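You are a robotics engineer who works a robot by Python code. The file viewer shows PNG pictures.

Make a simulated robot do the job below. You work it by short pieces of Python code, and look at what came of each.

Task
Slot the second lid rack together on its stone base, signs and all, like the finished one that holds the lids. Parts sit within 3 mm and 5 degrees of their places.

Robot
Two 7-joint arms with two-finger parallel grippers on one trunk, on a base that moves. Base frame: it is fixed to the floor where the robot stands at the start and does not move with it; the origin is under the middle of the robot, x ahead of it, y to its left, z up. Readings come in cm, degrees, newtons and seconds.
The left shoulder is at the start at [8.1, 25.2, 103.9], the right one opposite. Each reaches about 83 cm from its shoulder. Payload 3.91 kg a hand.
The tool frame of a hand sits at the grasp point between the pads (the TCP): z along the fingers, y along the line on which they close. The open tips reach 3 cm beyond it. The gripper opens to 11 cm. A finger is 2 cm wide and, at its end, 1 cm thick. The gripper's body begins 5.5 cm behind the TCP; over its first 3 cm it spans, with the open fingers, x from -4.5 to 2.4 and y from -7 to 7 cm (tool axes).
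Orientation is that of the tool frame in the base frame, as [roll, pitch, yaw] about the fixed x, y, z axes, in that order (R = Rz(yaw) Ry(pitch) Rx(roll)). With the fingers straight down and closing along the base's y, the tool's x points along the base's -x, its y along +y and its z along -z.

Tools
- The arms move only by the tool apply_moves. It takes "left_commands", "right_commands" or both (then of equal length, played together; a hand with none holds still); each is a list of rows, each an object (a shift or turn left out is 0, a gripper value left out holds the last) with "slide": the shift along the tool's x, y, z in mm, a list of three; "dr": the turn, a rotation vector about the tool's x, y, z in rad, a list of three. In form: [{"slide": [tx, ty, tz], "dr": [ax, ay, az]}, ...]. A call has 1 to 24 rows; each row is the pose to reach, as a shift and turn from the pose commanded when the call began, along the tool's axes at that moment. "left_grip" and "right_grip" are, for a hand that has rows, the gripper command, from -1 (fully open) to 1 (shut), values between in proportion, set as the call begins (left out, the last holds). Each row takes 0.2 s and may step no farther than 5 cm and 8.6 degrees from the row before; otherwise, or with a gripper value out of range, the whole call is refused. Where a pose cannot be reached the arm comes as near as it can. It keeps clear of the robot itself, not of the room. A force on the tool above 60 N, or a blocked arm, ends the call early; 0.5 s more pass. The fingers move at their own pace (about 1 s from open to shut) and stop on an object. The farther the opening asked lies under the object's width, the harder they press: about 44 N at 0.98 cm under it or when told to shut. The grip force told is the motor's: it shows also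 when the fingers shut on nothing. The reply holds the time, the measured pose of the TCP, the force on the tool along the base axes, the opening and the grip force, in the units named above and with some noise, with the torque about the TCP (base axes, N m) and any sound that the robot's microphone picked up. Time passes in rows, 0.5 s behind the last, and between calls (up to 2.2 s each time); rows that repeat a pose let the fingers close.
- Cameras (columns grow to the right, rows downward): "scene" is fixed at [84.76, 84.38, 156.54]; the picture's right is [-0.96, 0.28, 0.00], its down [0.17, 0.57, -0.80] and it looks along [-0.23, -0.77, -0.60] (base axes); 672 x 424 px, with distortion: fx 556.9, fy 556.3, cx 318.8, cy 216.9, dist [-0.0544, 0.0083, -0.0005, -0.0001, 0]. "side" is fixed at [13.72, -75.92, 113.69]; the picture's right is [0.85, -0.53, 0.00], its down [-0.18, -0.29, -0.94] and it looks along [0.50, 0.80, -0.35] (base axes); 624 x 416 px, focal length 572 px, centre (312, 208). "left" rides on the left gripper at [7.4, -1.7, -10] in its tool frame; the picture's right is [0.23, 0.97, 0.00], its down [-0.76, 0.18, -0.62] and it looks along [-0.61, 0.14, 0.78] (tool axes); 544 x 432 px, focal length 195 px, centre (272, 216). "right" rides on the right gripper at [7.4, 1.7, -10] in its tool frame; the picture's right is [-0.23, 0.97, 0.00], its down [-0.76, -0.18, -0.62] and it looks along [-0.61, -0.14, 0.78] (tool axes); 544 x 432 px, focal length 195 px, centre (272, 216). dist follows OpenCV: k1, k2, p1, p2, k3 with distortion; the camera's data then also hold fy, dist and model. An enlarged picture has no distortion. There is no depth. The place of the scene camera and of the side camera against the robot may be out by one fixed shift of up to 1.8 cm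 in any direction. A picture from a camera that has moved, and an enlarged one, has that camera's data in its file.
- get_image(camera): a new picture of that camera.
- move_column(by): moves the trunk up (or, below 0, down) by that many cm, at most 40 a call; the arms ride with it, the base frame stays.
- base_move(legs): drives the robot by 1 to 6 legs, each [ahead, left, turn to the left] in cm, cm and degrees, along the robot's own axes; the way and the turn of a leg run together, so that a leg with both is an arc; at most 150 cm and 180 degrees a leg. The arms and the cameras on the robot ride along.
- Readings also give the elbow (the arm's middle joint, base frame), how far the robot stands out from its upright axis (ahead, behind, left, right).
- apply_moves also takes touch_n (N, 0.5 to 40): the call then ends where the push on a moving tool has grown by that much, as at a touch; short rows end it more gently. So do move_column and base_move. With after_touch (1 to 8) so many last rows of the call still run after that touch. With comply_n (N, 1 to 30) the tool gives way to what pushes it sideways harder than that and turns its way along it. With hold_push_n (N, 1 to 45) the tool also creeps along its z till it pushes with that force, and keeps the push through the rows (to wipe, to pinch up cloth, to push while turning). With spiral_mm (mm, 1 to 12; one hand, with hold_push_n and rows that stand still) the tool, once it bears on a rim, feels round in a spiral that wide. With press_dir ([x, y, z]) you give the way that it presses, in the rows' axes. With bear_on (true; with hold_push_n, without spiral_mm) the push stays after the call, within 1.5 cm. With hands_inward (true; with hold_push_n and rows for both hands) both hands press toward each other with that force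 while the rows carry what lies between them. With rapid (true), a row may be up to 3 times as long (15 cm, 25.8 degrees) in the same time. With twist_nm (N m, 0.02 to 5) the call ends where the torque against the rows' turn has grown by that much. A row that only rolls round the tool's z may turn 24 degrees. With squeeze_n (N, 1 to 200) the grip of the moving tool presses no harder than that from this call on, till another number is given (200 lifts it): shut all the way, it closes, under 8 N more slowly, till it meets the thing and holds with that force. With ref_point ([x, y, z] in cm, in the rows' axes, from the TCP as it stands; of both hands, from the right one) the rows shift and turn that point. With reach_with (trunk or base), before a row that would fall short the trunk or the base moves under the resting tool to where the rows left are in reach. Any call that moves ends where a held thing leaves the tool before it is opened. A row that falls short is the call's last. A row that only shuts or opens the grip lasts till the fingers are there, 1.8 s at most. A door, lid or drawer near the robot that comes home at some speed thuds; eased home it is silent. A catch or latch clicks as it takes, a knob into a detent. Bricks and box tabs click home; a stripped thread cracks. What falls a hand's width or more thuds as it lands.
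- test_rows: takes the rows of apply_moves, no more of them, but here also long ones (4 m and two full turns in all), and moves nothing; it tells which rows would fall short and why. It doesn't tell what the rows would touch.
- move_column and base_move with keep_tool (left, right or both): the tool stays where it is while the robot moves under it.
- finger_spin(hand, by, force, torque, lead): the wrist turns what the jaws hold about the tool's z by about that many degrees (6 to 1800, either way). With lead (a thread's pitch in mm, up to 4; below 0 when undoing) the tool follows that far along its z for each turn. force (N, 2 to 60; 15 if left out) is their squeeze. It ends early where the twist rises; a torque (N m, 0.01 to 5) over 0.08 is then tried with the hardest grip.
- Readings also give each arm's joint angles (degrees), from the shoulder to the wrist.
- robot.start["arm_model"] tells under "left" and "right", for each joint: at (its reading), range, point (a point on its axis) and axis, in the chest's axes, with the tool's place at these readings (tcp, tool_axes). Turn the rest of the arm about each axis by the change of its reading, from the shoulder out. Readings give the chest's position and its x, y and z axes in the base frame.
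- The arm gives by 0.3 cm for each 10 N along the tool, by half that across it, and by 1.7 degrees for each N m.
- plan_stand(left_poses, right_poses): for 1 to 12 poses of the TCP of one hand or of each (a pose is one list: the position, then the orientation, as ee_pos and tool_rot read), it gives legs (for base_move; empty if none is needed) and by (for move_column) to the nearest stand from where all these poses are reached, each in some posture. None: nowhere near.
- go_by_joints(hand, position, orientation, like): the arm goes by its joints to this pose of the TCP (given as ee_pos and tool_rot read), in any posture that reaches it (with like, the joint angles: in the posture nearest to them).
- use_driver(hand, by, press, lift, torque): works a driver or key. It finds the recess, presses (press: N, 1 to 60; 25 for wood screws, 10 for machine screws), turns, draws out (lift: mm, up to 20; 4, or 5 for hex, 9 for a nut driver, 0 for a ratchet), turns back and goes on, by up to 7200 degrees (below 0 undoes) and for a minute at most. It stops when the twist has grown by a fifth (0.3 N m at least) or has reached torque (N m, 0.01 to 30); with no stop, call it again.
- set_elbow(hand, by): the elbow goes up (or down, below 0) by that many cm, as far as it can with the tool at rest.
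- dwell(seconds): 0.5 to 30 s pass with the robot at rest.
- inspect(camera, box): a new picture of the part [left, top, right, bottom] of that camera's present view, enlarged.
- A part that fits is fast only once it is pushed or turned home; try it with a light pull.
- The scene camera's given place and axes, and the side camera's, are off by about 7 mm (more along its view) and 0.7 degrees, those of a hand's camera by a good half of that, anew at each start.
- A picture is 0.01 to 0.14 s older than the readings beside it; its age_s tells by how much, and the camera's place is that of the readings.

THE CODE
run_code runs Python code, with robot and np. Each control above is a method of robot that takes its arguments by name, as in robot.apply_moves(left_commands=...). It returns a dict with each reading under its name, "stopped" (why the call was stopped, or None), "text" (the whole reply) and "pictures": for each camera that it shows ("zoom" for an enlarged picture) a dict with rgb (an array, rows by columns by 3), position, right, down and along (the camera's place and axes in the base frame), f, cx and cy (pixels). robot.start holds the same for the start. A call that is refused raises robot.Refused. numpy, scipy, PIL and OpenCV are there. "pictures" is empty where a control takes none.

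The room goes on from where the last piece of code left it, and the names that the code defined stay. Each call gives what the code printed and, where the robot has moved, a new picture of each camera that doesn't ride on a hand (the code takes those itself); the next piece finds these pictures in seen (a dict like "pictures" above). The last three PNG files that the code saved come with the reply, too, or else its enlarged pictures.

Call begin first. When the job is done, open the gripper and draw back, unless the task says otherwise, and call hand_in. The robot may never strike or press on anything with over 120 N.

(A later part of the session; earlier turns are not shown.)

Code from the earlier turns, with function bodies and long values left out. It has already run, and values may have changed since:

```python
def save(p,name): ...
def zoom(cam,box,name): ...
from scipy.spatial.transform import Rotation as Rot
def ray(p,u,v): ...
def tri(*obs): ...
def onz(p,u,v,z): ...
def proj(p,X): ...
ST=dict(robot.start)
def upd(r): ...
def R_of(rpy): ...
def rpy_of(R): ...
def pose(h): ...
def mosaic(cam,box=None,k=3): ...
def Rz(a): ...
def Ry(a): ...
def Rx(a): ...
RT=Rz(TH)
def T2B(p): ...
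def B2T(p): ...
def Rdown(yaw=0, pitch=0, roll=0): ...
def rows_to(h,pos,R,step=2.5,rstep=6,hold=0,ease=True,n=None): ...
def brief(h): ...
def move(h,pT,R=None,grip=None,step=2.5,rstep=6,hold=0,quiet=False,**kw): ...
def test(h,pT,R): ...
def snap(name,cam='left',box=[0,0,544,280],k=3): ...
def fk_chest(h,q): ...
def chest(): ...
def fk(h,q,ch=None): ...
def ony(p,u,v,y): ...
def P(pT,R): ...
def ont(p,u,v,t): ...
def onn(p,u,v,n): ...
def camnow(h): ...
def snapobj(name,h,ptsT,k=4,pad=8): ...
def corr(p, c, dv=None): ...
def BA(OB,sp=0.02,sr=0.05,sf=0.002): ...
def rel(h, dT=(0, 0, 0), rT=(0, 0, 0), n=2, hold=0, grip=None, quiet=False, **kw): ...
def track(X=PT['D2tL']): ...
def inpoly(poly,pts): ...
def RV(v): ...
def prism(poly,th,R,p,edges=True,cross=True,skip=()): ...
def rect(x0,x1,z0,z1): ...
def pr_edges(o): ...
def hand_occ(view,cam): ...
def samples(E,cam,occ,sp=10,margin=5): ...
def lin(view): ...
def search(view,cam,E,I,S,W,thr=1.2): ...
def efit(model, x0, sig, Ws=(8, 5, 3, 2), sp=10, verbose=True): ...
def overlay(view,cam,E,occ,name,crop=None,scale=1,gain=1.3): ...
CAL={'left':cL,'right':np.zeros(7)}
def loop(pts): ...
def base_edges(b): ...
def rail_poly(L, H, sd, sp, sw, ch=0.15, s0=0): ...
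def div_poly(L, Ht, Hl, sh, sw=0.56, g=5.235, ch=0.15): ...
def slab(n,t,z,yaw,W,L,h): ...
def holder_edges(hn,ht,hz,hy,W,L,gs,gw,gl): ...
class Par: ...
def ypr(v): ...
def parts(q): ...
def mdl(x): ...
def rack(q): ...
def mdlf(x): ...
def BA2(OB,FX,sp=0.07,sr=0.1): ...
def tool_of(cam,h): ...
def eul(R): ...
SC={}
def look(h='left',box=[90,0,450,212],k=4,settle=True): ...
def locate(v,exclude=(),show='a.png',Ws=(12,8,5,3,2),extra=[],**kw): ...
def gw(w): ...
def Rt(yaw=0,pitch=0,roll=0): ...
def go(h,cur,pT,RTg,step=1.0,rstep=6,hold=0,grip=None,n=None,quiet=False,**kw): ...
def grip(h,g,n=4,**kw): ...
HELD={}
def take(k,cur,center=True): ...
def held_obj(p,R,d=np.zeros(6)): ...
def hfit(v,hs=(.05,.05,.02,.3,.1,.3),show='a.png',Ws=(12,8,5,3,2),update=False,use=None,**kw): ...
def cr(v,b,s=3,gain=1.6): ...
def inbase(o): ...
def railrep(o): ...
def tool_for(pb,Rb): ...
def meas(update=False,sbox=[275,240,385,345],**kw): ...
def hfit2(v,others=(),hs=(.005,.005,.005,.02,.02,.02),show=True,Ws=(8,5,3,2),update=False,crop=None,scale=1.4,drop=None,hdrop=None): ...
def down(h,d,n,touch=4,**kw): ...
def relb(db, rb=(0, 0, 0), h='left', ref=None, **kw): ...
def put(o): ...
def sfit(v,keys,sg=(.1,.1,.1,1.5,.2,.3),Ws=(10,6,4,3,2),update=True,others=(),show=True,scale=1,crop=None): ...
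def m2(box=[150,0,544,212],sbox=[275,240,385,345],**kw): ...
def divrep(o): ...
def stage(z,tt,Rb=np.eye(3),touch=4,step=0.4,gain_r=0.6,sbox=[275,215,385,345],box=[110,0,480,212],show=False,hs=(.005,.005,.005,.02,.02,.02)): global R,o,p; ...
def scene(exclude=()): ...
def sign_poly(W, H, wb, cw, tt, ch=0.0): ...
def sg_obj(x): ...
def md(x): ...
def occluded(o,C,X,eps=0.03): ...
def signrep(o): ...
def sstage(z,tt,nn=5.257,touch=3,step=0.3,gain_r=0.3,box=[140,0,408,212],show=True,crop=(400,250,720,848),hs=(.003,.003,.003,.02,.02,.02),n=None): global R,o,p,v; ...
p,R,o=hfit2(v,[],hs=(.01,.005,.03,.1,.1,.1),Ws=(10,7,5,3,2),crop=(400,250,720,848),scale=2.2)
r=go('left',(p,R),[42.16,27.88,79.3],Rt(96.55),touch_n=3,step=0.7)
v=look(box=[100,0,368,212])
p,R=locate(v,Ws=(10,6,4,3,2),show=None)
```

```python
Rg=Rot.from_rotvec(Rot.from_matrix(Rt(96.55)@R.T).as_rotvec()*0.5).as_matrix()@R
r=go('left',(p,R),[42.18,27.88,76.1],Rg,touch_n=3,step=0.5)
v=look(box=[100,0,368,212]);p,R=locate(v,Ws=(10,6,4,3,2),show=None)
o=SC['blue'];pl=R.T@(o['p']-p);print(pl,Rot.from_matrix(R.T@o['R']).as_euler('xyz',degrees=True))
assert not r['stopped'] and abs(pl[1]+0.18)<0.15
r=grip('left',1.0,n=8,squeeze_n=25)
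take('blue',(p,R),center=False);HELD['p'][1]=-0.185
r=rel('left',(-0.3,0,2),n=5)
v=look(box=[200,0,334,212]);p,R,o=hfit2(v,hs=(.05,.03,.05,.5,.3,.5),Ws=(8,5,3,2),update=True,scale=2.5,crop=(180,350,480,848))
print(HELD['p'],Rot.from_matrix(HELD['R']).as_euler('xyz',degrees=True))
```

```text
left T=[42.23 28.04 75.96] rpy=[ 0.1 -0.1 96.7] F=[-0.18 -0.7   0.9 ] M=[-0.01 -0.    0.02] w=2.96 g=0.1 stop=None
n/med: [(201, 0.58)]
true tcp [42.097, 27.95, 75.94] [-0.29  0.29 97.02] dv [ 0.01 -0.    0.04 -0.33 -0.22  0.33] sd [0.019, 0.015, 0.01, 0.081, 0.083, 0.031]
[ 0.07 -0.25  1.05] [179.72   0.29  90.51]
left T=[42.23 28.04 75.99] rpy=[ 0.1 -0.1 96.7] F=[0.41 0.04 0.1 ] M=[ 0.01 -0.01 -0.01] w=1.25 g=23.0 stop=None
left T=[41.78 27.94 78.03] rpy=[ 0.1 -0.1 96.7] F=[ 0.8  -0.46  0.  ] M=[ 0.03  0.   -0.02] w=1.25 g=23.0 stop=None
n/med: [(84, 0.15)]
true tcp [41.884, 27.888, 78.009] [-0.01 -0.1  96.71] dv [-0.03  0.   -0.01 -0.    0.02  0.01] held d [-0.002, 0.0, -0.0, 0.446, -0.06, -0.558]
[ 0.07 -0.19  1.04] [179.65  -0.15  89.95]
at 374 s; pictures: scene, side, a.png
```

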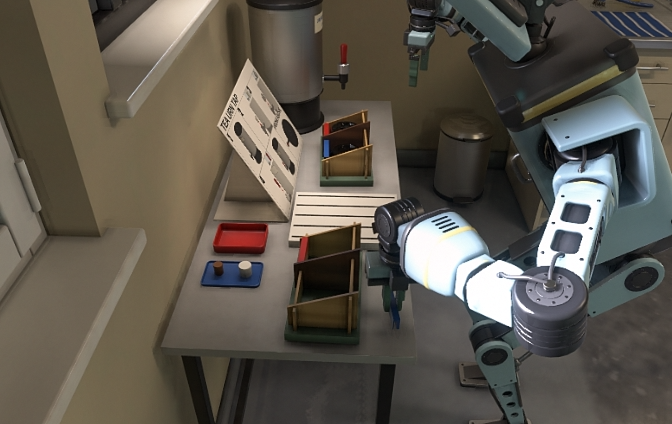

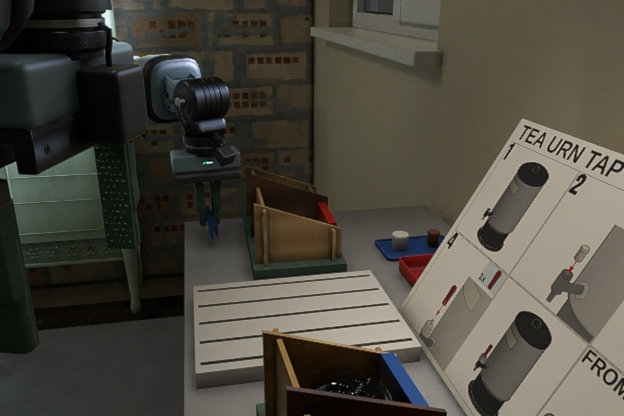

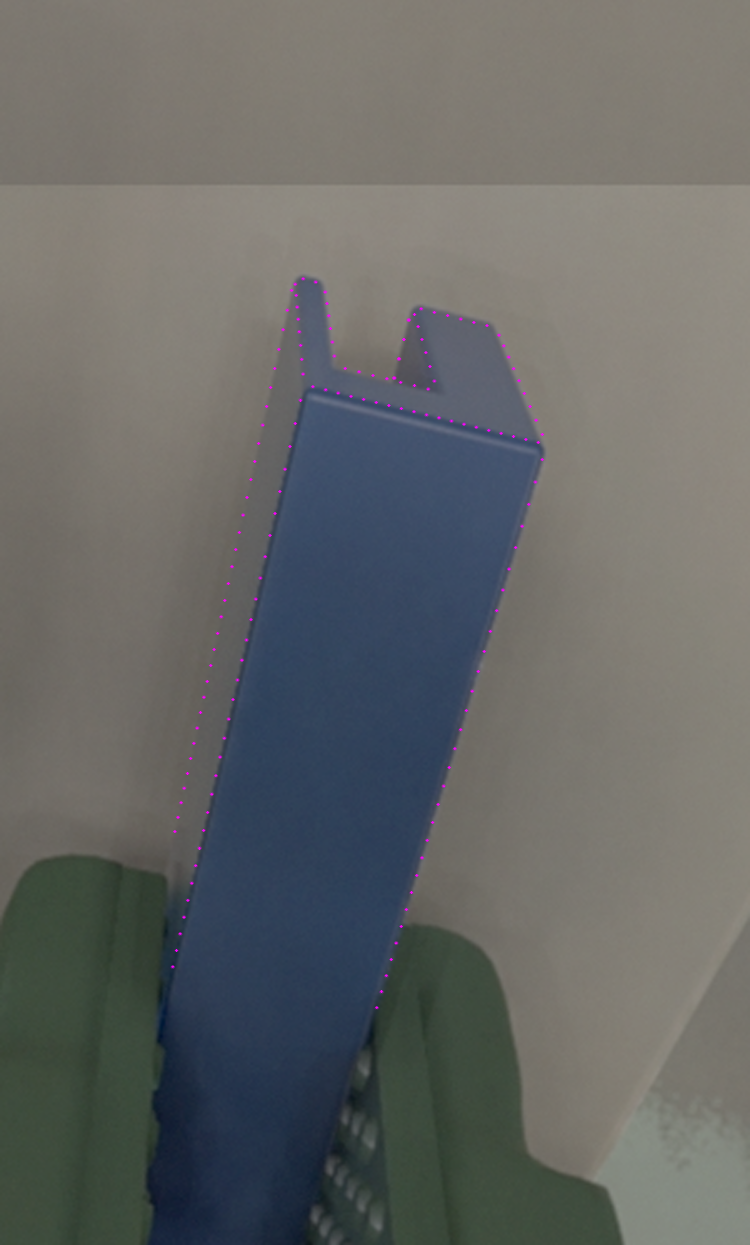

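```python
r=rel('left',(-0.2,0,15.5),n=10)
r=move('left',[53,27,93.5],Rdown(150),step=2,rstep=5)
print(test('left',[60.7,27,92],Rdown(267.7)))
r=move('left',[60.7,27,92],Rdown(267.7),step=2,rstep=5);print(ST['left_joint angles'])
pt,Rg=tool_for([5.255,5.2,10.8],np.eye(3));print(pt)
r=move('left',pt,RT@Rg,step=1.2);print(ST['left_joint angles'])
v=look(box=[70,0,338,212]);u=snap('s','scene',[275,230,385,348],6)
p,R,o=hfit2(v,[u],hs=(.02,.01,.02,.1,.1,.1),Ws=(10,7,5,3,2),scale=1);signrep(o)
```

```text
left T=[41.55 28.04 93.62] rpy=[ 0.1 -0.1 96.7] F=[-0.25 -0.19  0.  ] M=[ 0.04 -0.03  0.01] w=1.25 g=23.0 stop=None
left T=[53.04 26.95 93.5 ] rpy=[ -0.1   0.2 150. ] F=[-0.05 -0.76 -0.4 ] M=[-0.02 -0.02  0.04] w=1.25 g=23.3 stop=None
every row is in reach
left T=[60.73 26.84 91.91] rpy=[ -0.1  -0.1 -92.4] F=[ 0.52 -0.56 -0.4 ] M=[-0.    0.01 -0.03] w=1.25 g=22.9 stop=None
[121.0, 43.9, -76.3, 83.7, -92.7, 102.1, 127.0]
[60.73 26.88 86.13]
left T=[60.77 27.07 86.21] rpy=[  0.1   0.5 -92.4] F=[-0.26  0.12 -1.8 ] M=[-0.01 -0.04 -0.01] w=1.25 g=22.8 stop=None
[115.5, 44.6, -78.0, 85.0, -96.5, 96.3, 127.0]
n/med: [(733, 0.44), (687, 0.55)]
true tcp [60.726, 26.904, 86.252] [  0.31   0.45 -92.36] dv [-0.05 -0.04  0.06 -0.03 -0.03  0.08] held d [-0.002, -0.0, 0.012, -0.025, -0.007, 0.027]
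channel mouth ends [5.261, 0.553, 8.222] [5.271, 9.913, 8.238] off rail (n) [0.008, 0.021] above [3.0, 3.0] rpy [ 0.1  -0.18 -0.06]
at 386 s; pictures: scene, side, a.png, b.png
```

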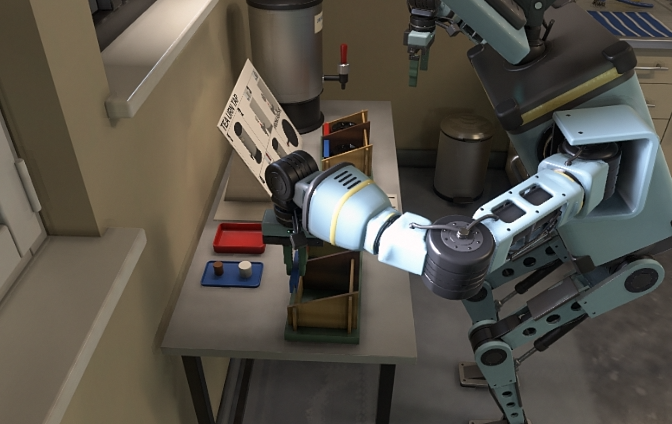

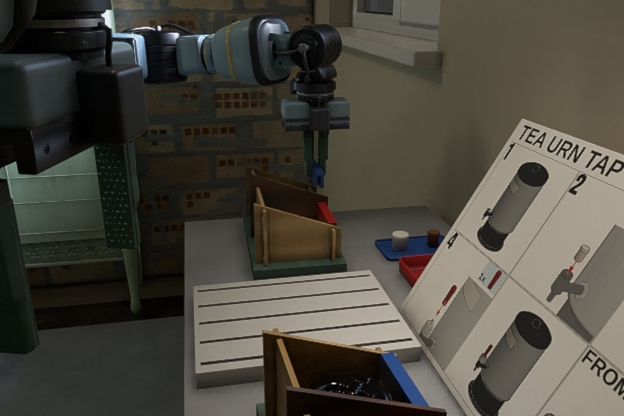

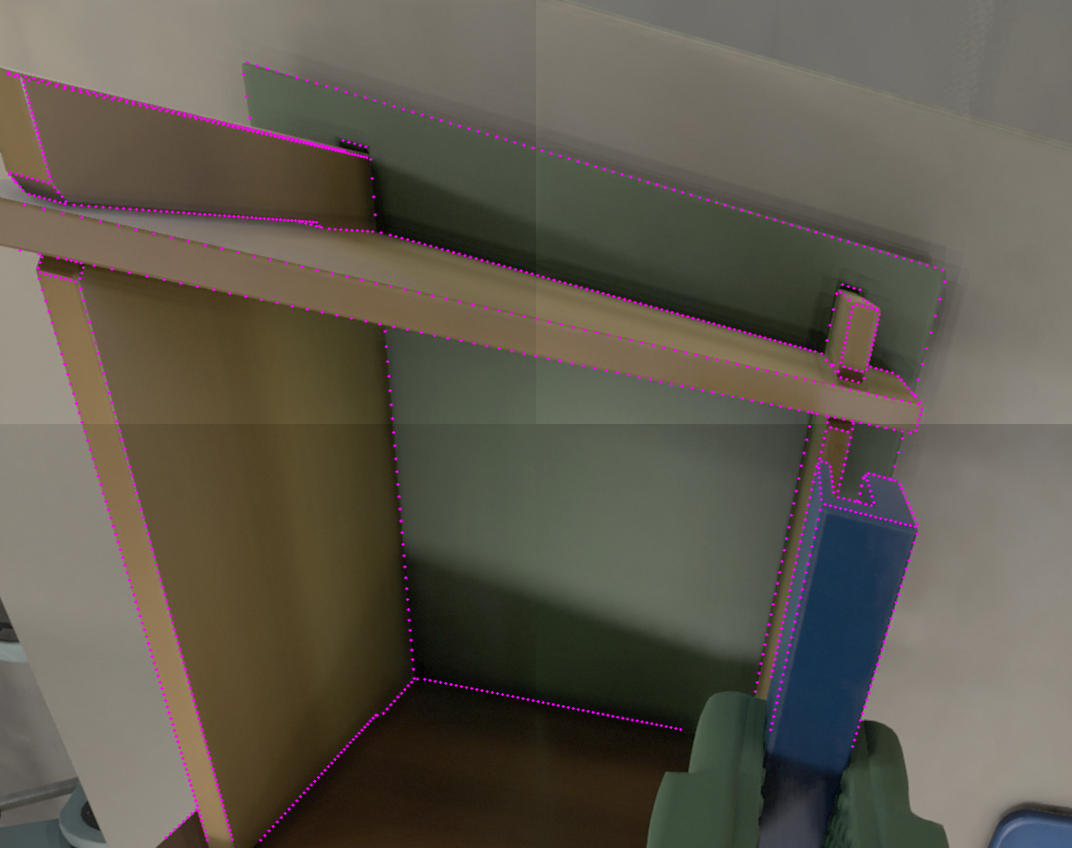

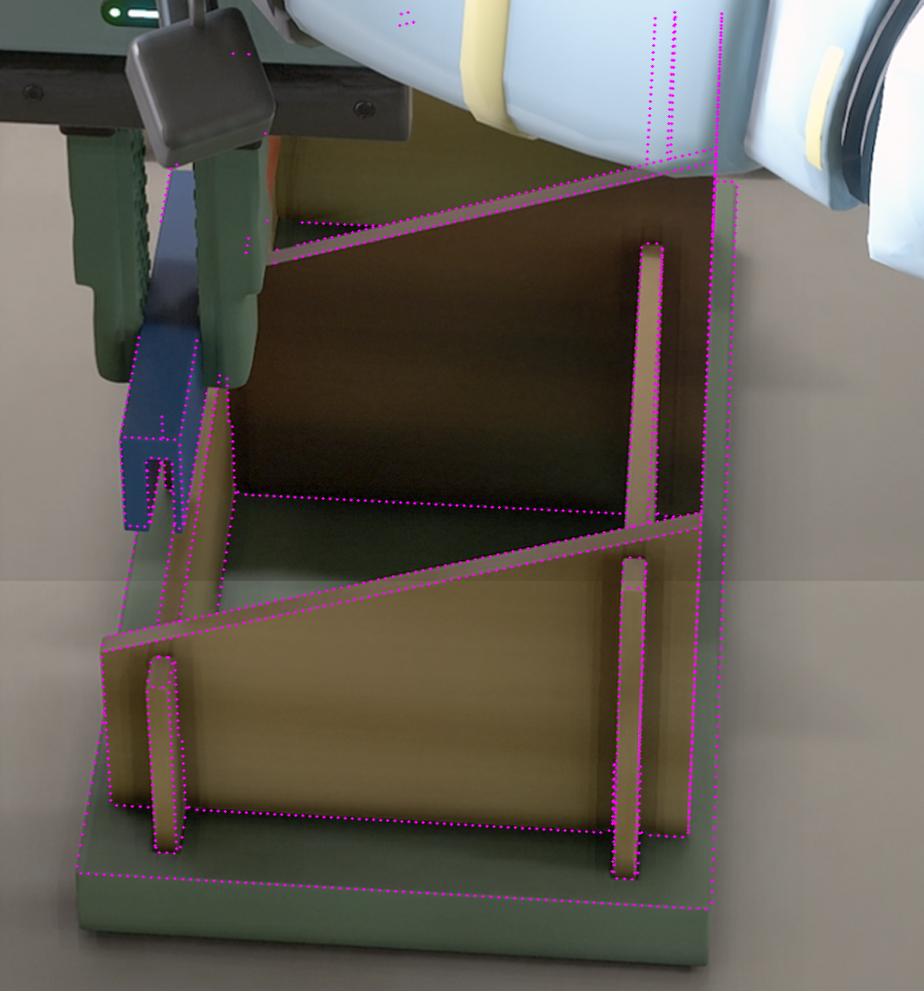

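```python
r=sstage(9.3,5.21,nn=5.252,gain_r=0.1,show=False)
r=sstage(8.3,5.21,nn=5.252,gain_r=0.1)
u=robot.inspect(camera='scene',box=[240,255,352,326])['pictures']['zoom'];E,occ=scene()
overlay(u,corr(u,CAL['scene']),np.concatenate([E,pr_edges(o)]),occ+[o],'b.png',crop=(260,130,420,330),scale=5,gain=2)
```

```text
left T=[60.67 27.03 84.53] rpy=[  0.3   0.4 -92.5] F=[-0.04  0.73 -0.1 ] M=[-0.03  0.04  0.02] w=1.25 g=22.6 stop=None
n/med: [(460, 0.38)]
true tcp [60.7, 26.92, 84.442] [ -0.05   0.46 -92.49] dv [-0.04 -0.07 -0.1   0.07  0.26  0.08] held d [0.0, -0.001, 0.0, 0.001, -0.001, -0.003]
channel mouth ends [5.201, 0.571, 6.424] [5.227, 9.931, 6.443] off rail (n) [-0.056, -0.026] above [1.2, 1.21] rpy [ 0.12  0.2  -0.16]
left T=[60.66 27.04 83.76] rpy=[  0.2   0.5 -92.3] F=[-0.1  0.6 -0.9] M=[-0.03  0.03  0.  ] w=1.25 g=22.8 stop=None
n/med: [(443, 0.39)]
true tcp [60.774, 26.858, 83.664] [ -0.06   0.5  -92.49] dv [ 0.04  0.07 -0.11  0.04  0.23 -0.08] held d [0.0, -0.0, 0.0, -0.003, -0.001, -0.002]
channel mouth ends [5.278, 0.514, 5.642] [5.304, 9.874, 5.668] off rail (n) [0.021, 0.05] above [0.42, 0.43] rpy [ 0.16  0.21 -0.15]
at 389 s; pictures: scene, side, a.png, b.png
```

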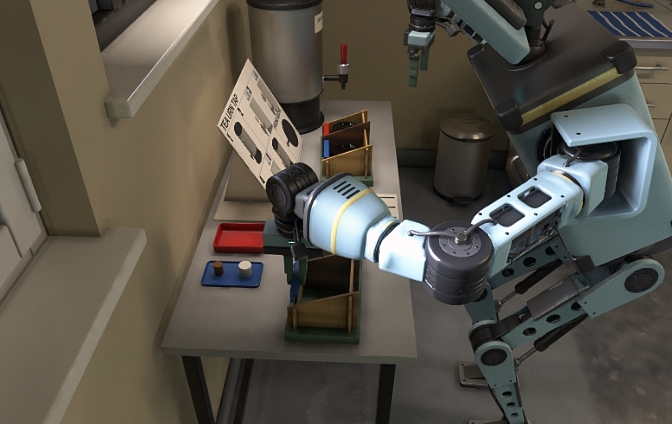

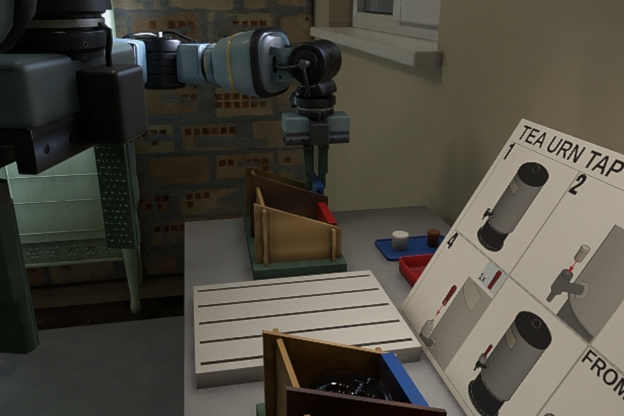

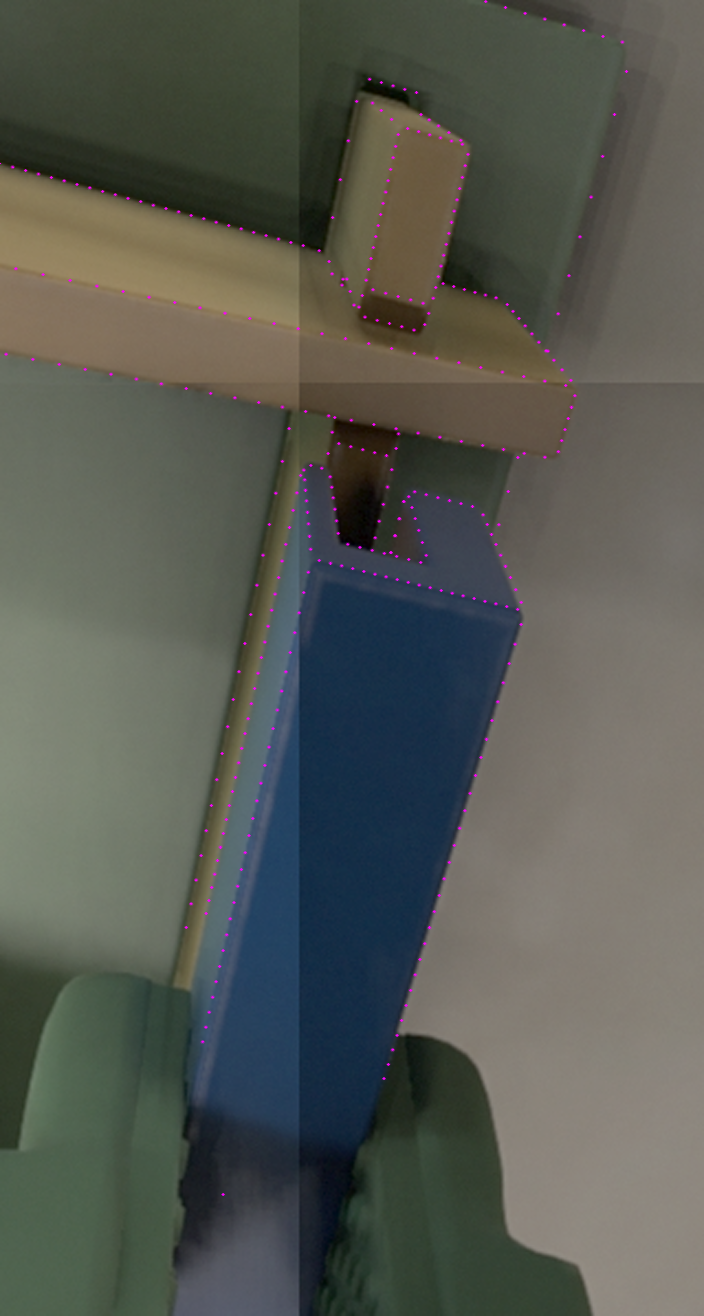

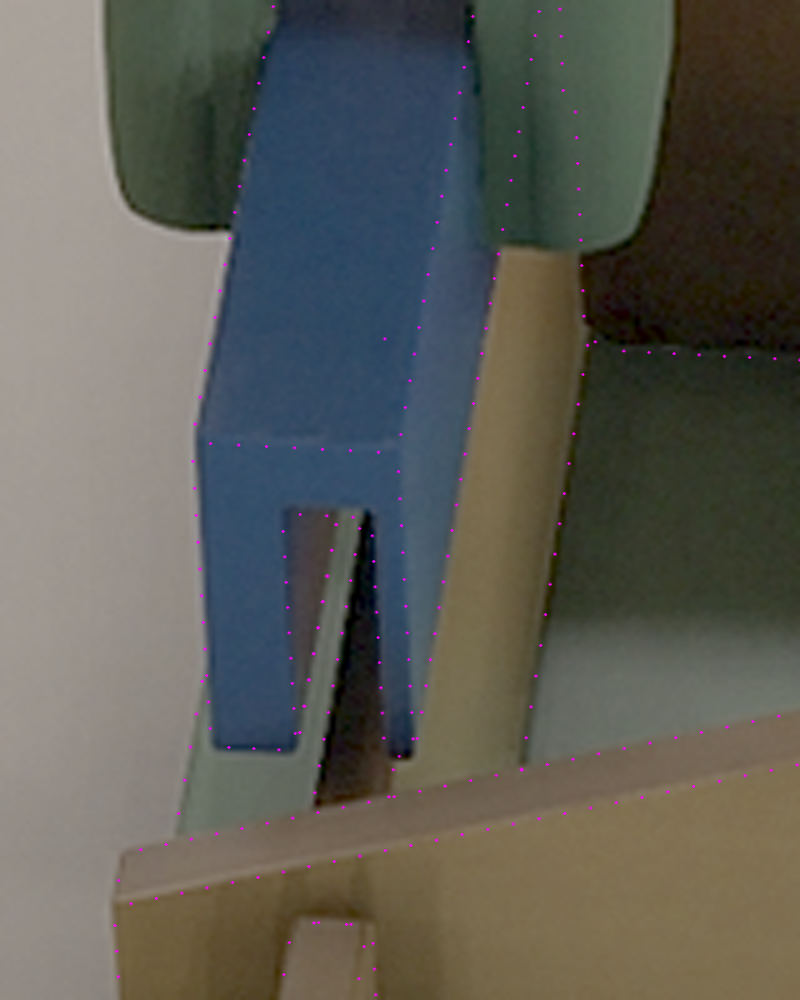

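```python
r=relb((-0.035,0.02,0),n=1,quiet=True)
r=relb((0,0,-1.0),n=13,touch_n=3)
v=look(box=[140,0,408,212]);p,R,o=hfit2(v,[],hs=(.01,.005,.02,.1,.1,.1),Ws=(10,7,5,3,2),crop=(400,250,720,848),scale=2.2);signrep(o)
if not r['stopped']:
    r=relb((0,0,-1.95),n=16,touch_n=5)
    v=look(box=[140,0,408,212]);p,R,o=hfit2(v,[],hs=(.01,.005,.03,.1,.1,.1),Ws=(10,7,5,3,2),crop=(400,250,720,848),scale=2.2);signrep(o);print(inbase(o)[0])
```

```text
left T=[60.74 27.16 82.74] rpy=[  0.2   0.4 -92.5] F=[ 0.09  0.03 -1.3 ] M=[-0.    0.03  0.02] w=1.25 g=23.1 stop=None
n/med: [(419, 0.35)]
true tcp [60.71, 26.879, 82.674] [  0.05   0.48 -92.52] dv [ 0.06  0.1  -0.1  -0.01  0.24 -0.04] held d [0.0, -0.001, 0.003, 0.087, 0.016, -0.006]
channel mouth ends [5.212, 0.533, 4.65] [5.241, 9.893, 4.675] off rail (n) [-0.048, -0.015] above [-0.58, -0.56] rpy [ 0.15  0.18 -0.18]
left T=[60.68 26.94 81.26] rpy=[  0.4   0.1 -92.4] F=[0.21 0.6  0.2 ] M=[-0.03  0.01  0.  ] w=1.25 g=22.8 stop=stopped in row 16 (left hand): the force on the tool changed by as much as was asked; the commanded pose now lies on the row's line, as far along as the tool got
n/med: [(398, 0.4)]
true tcp [60.673, 26.855, 81.277] [  0.01   0.34 -92.41] dv [ 0.1  -0.03 -0.15 -0.17  0.33  0.01] held d [0.001, 0.0, 0.0, 0.003, 0.001, -0.012]
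channel mouth ends [5.189, 0.498, 3.268] [5.2, 9.858, 3.267] off rail (n) [-0.073, -0.059] above [-1.96, -1.97] rpy [-0.01  0.14 -0.07]
[5.2  5.18 5.95]
at 397 s; pictures: scene, side, a.png
```

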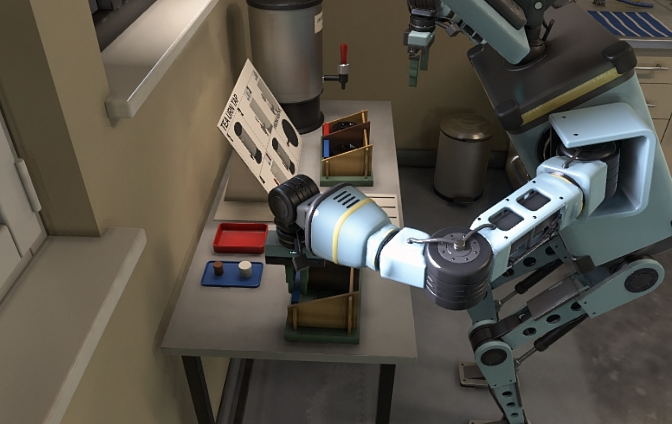

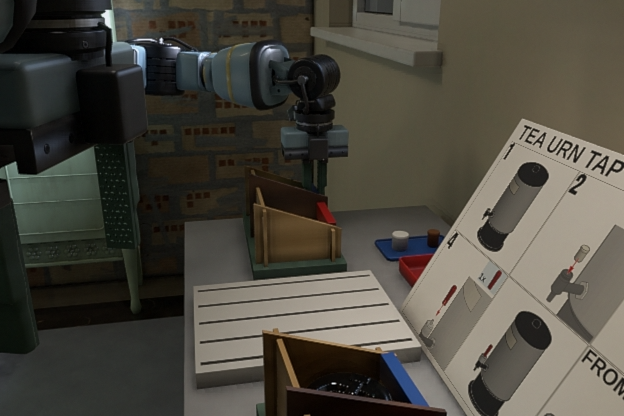

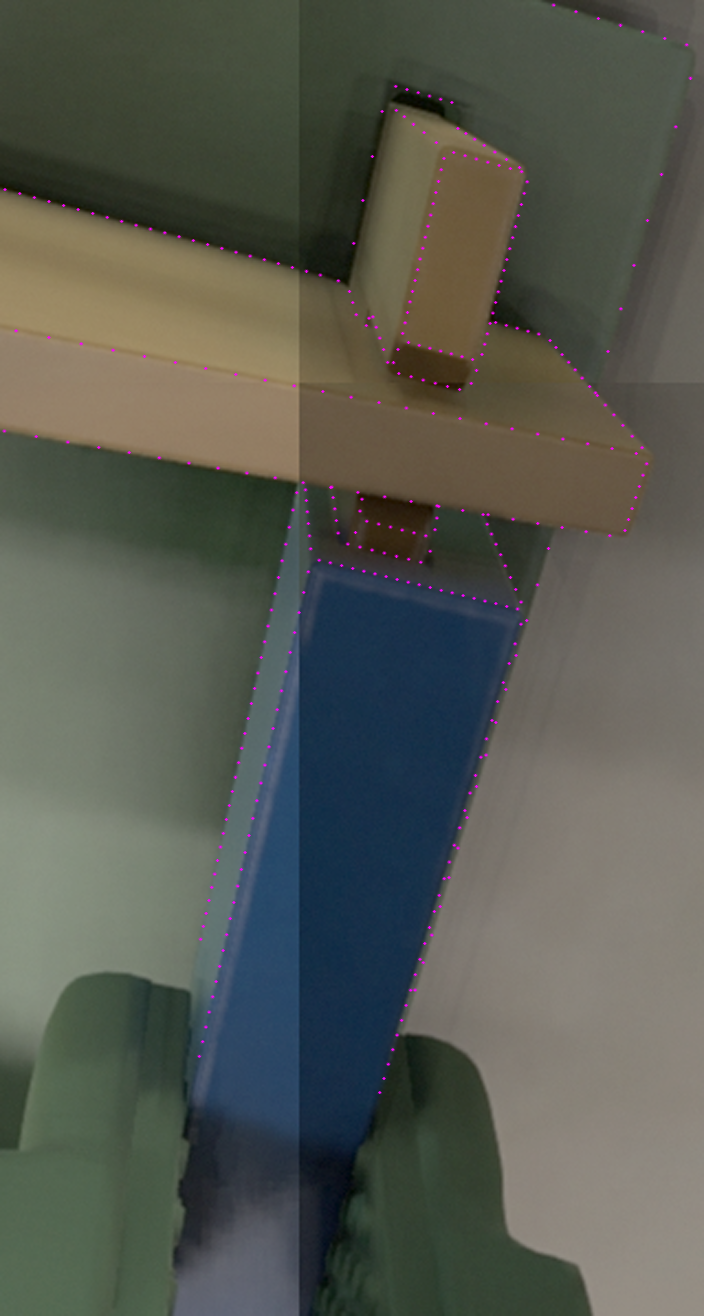

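```python
r=grip('left',gw(1.9),n=3);r=grip('left',gw(3.2),n=3)
put(o)
r=rel('left',(0,0,11),n=8)
r=move('left',[62,22,93],Rdown(180),step=2,grip=-1)
f1=look(box=[100,0,500,212])
r=move('left',[56,24,95],Rdown(90),step=2)
f2=look(box=[140,0,408,212])
r=move('left',[52,23,94],Rdown(0),step=2)
f3=look(box=[100,0,500,212])
keys=['T','Lo','D3','D2','D1','red','blue']
p,R=sfit(f1,keys,sg=(.1,.1,.1,.5,.5,.5),others=[f3,f2],Ws=(10,7,5,3,2))
save(f1,'a.png')
```

```text
left T=[60.64 26.92 81.17] rpy=[  0.5   0.5 -92.3] F=[ 0.1 -0.6  0.1] M=[ 0.   -0.01  0.01] w=1.86 g=0.2 stop=None
left T=[60.64 26.92 81.17] rpy=[  0.5   0.5 -92.3] F=[-0.38 -0.13  0.3 ] M=[ 0.02 -0.    0.02] w=3.18 g=0.1 stop=None
left T=[60.73 26.93 92.42] rpy=[  0.5   0.5 -92.3] F=[ 1.2  -0.11 -0.7 ] M=[-0.02  0.    0.01] w=3.18 g=0.0 stop=None
left T=[62.03 22.04 92.87] rpy=[  0.1  -0.1 180. ] F=[ 0.3  -1.17  0.6 ] M=[ 0.    0.   -0.01] w=11.0 g=0.1 stop=None
left T=[55.96 24.11 94.96] rpy=[-0.  -0.1 90. ] F=[ 0.01 -0.63  0.8 ] M=[0.02 0.01 0.  ] w=11.0 g=0.1 stop=None
left T=[51.95 22.95 94.06] rpy=[ 0.1  0.  -0.2] F=[ 0.82  0.39 -0.1 ] M=[0.02 0.01 0.  ] w=11.0 g=0.0 stop=None
n/med: [(537, 0.28), (839, 0.19), (866, 0.21)]
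true tcp [61.965, 21.978, 92.903] [   0.06   -0.03 -179.92] dv [ 0.1  -0.1  -0.04 -0.03  0.03  0.02]
T in base [-5.261, -0.024, 9.05] [ 0.06  0.05 90.01] d [ 0.03  0.02 -0.01  0.14  0.1  -0.04]
Lo in base [5.267, -0.035, 5.248] [ 0.    0.08 89.98] d [-0.01 -0.01  0.02  0.1   0.16 -0.04]
D3 in base [-0.014, -0.065, 0.028] [-0.07 -0.07 -0.08] d [-0.03 -0.02  0.03 -0.07 -0.07 -0.08]
D2 in base [-0.014, -10.588, 0.01] [-0.09 -0.1   0.01] d [-0.03 -0.05  0.01 -0.09 -0.1   0.01]
D1 in base [-0.013, 10.476, -0.025] [ 0.05 -0.07 -0.05] d [-0.03  0.04 -0.03  0.05 -0.07 -0.05]
red in base [5.263, -5.323, 5.84] [-0.05  1.33 -0.1 ] d [ 0.03 -0.02 -0.08  0.04  1.19 -0.17]
blue in base [5.248, 5.14, 5.822] [-0.01  0.27  0.  ] d [ 0.05 -0.04 -0.13 -0.01  0.13  0.07]
at 413 s; pictures: scene, side, b.png, c.png, a.png
```

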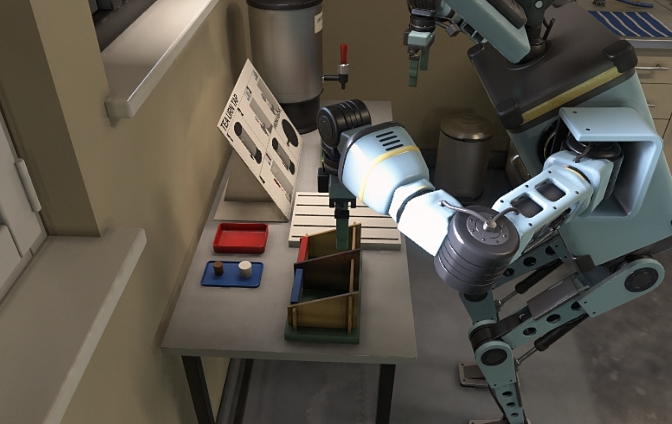

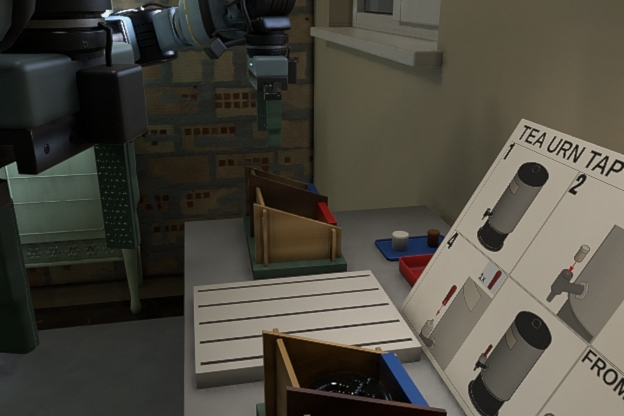

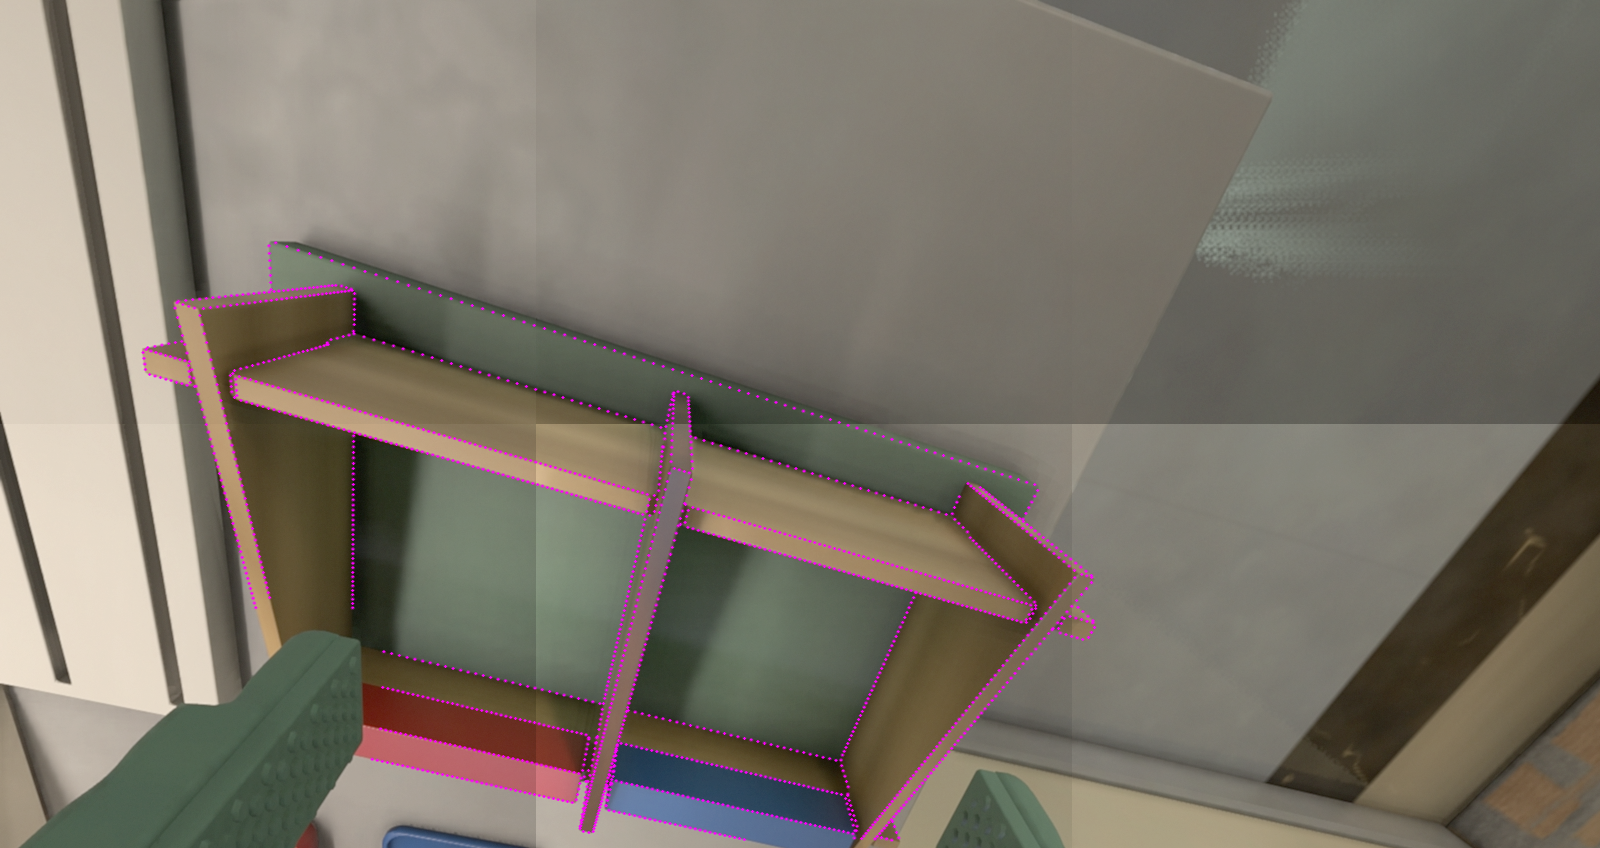

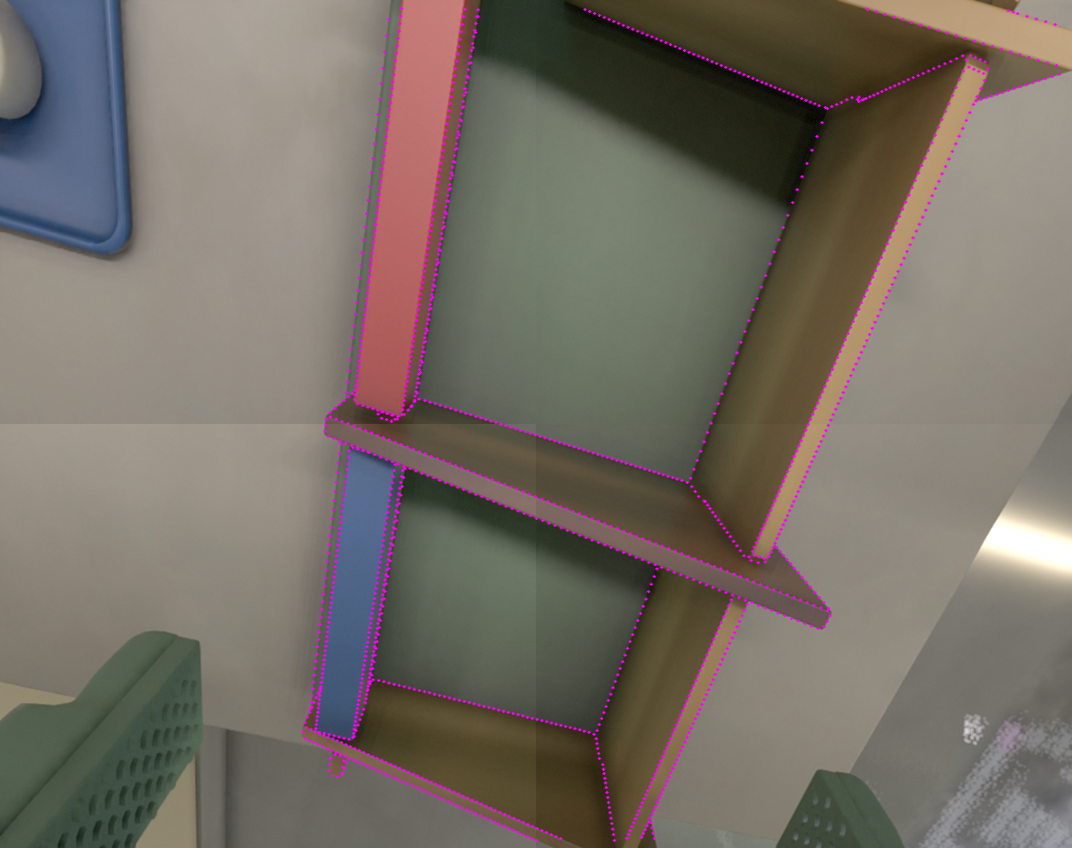

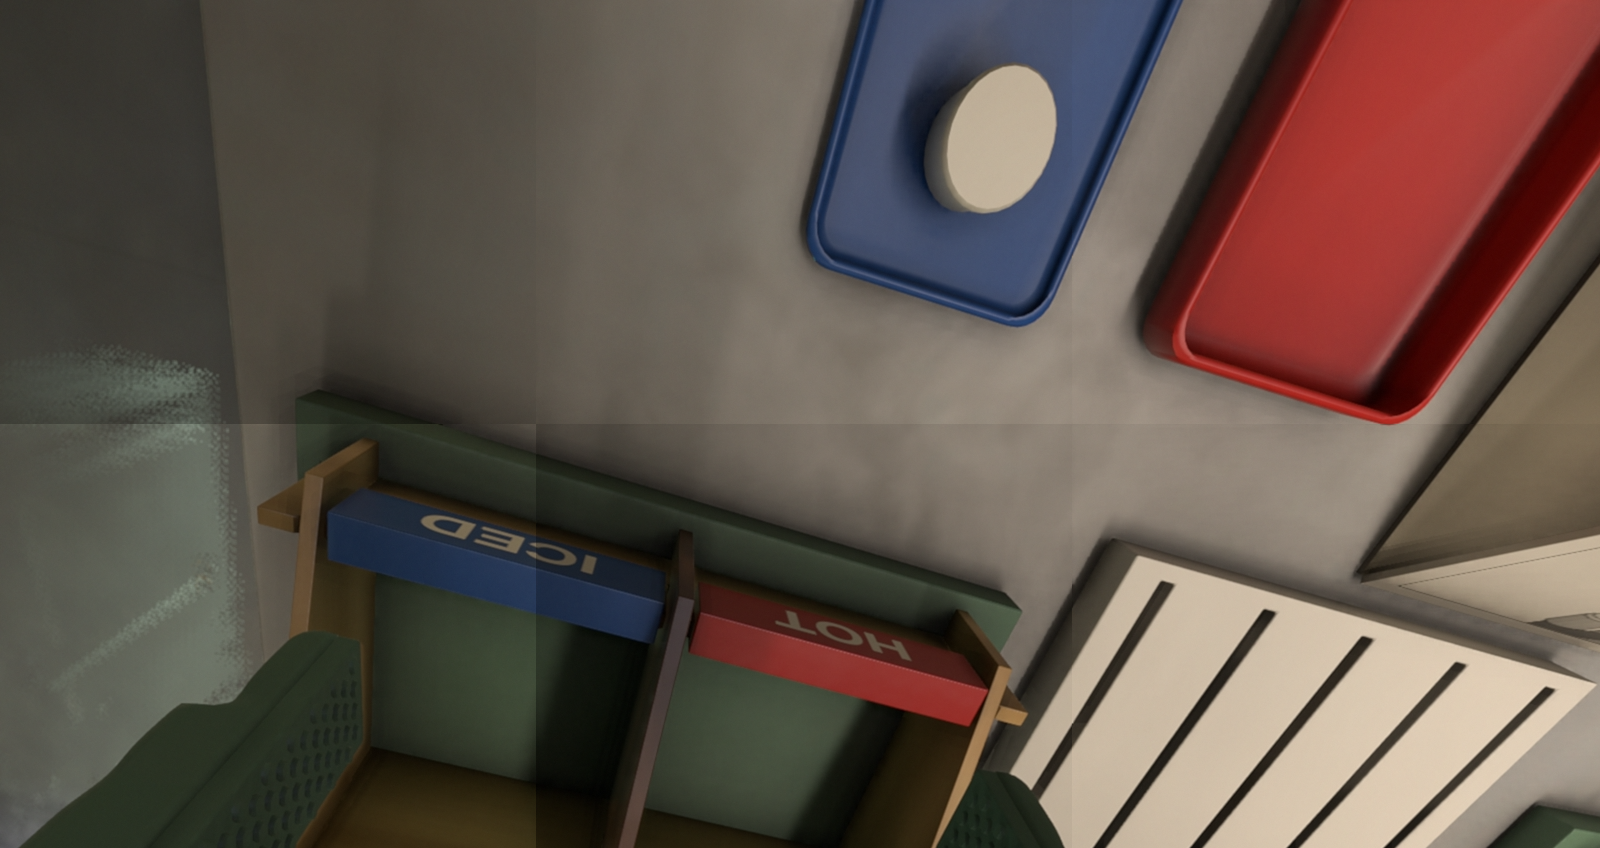

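```python
r=move('left',[36,26,101],Rdown(0),step=2,grip=-1)
upd(robot.dwell(seconds=2))
print(brief('left'));print(brief('right'))
z=zoom('scene',[170,90,440,365],'a.png')
```

```text
left T=[ 35.92  26.08 101.08] rpy=[ 0.1 -0.1 -0. ] F=[-0.63 -0.01  0.5 ] M=[ 0.01 -0.01  0.01] w=11.0 g=0.1 stop=None
left T=[ 36.11  25.96 101.  ] rpy=[ 0.1  0.  -0. ] F=[ 0.67 -0.4   0.4 ] M=[-0.01  0.03  0.02] w=11.0 g=0.1 stop=None
right T=[ 32.34 -36.39  99.97] rpy=[ -0.2   0.  -19.6] F=[ 0.35 -0.09 -0.1 ] M=[0.   0.02 0.02] w=10.98 g=0.0 stop=None
at 417 s; pictures: scene, side, a.png
```

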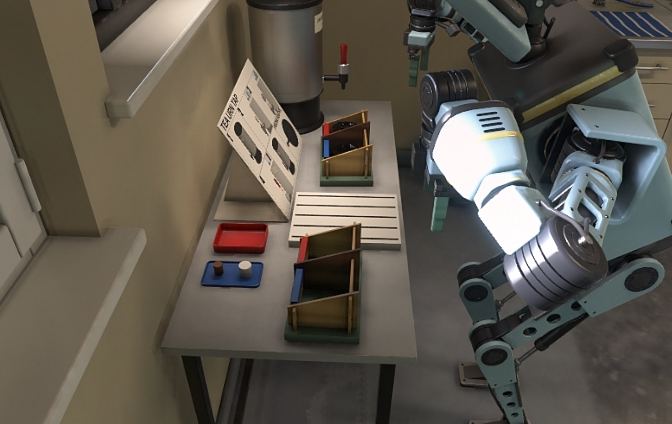

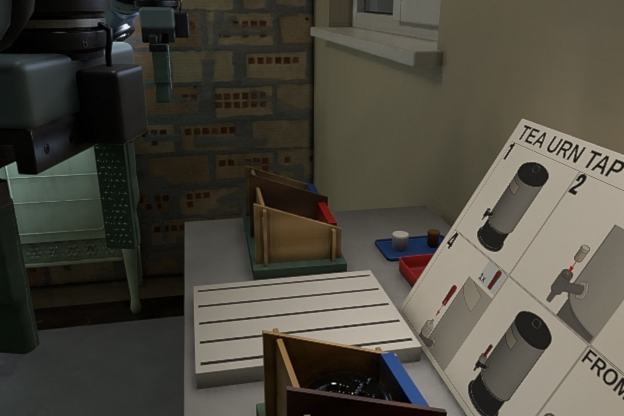

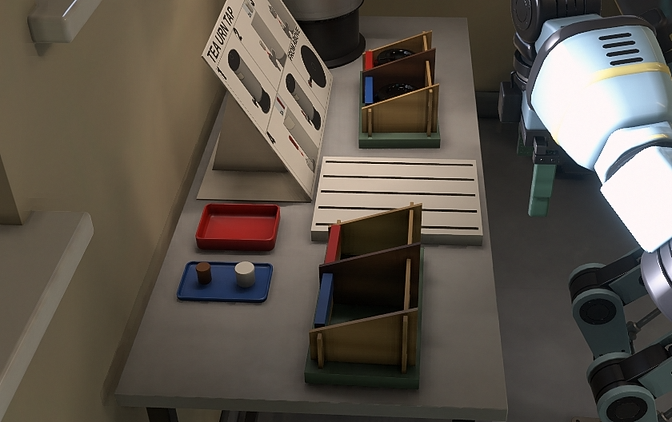

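Request:
hand_in()

```text
Handed in.
```

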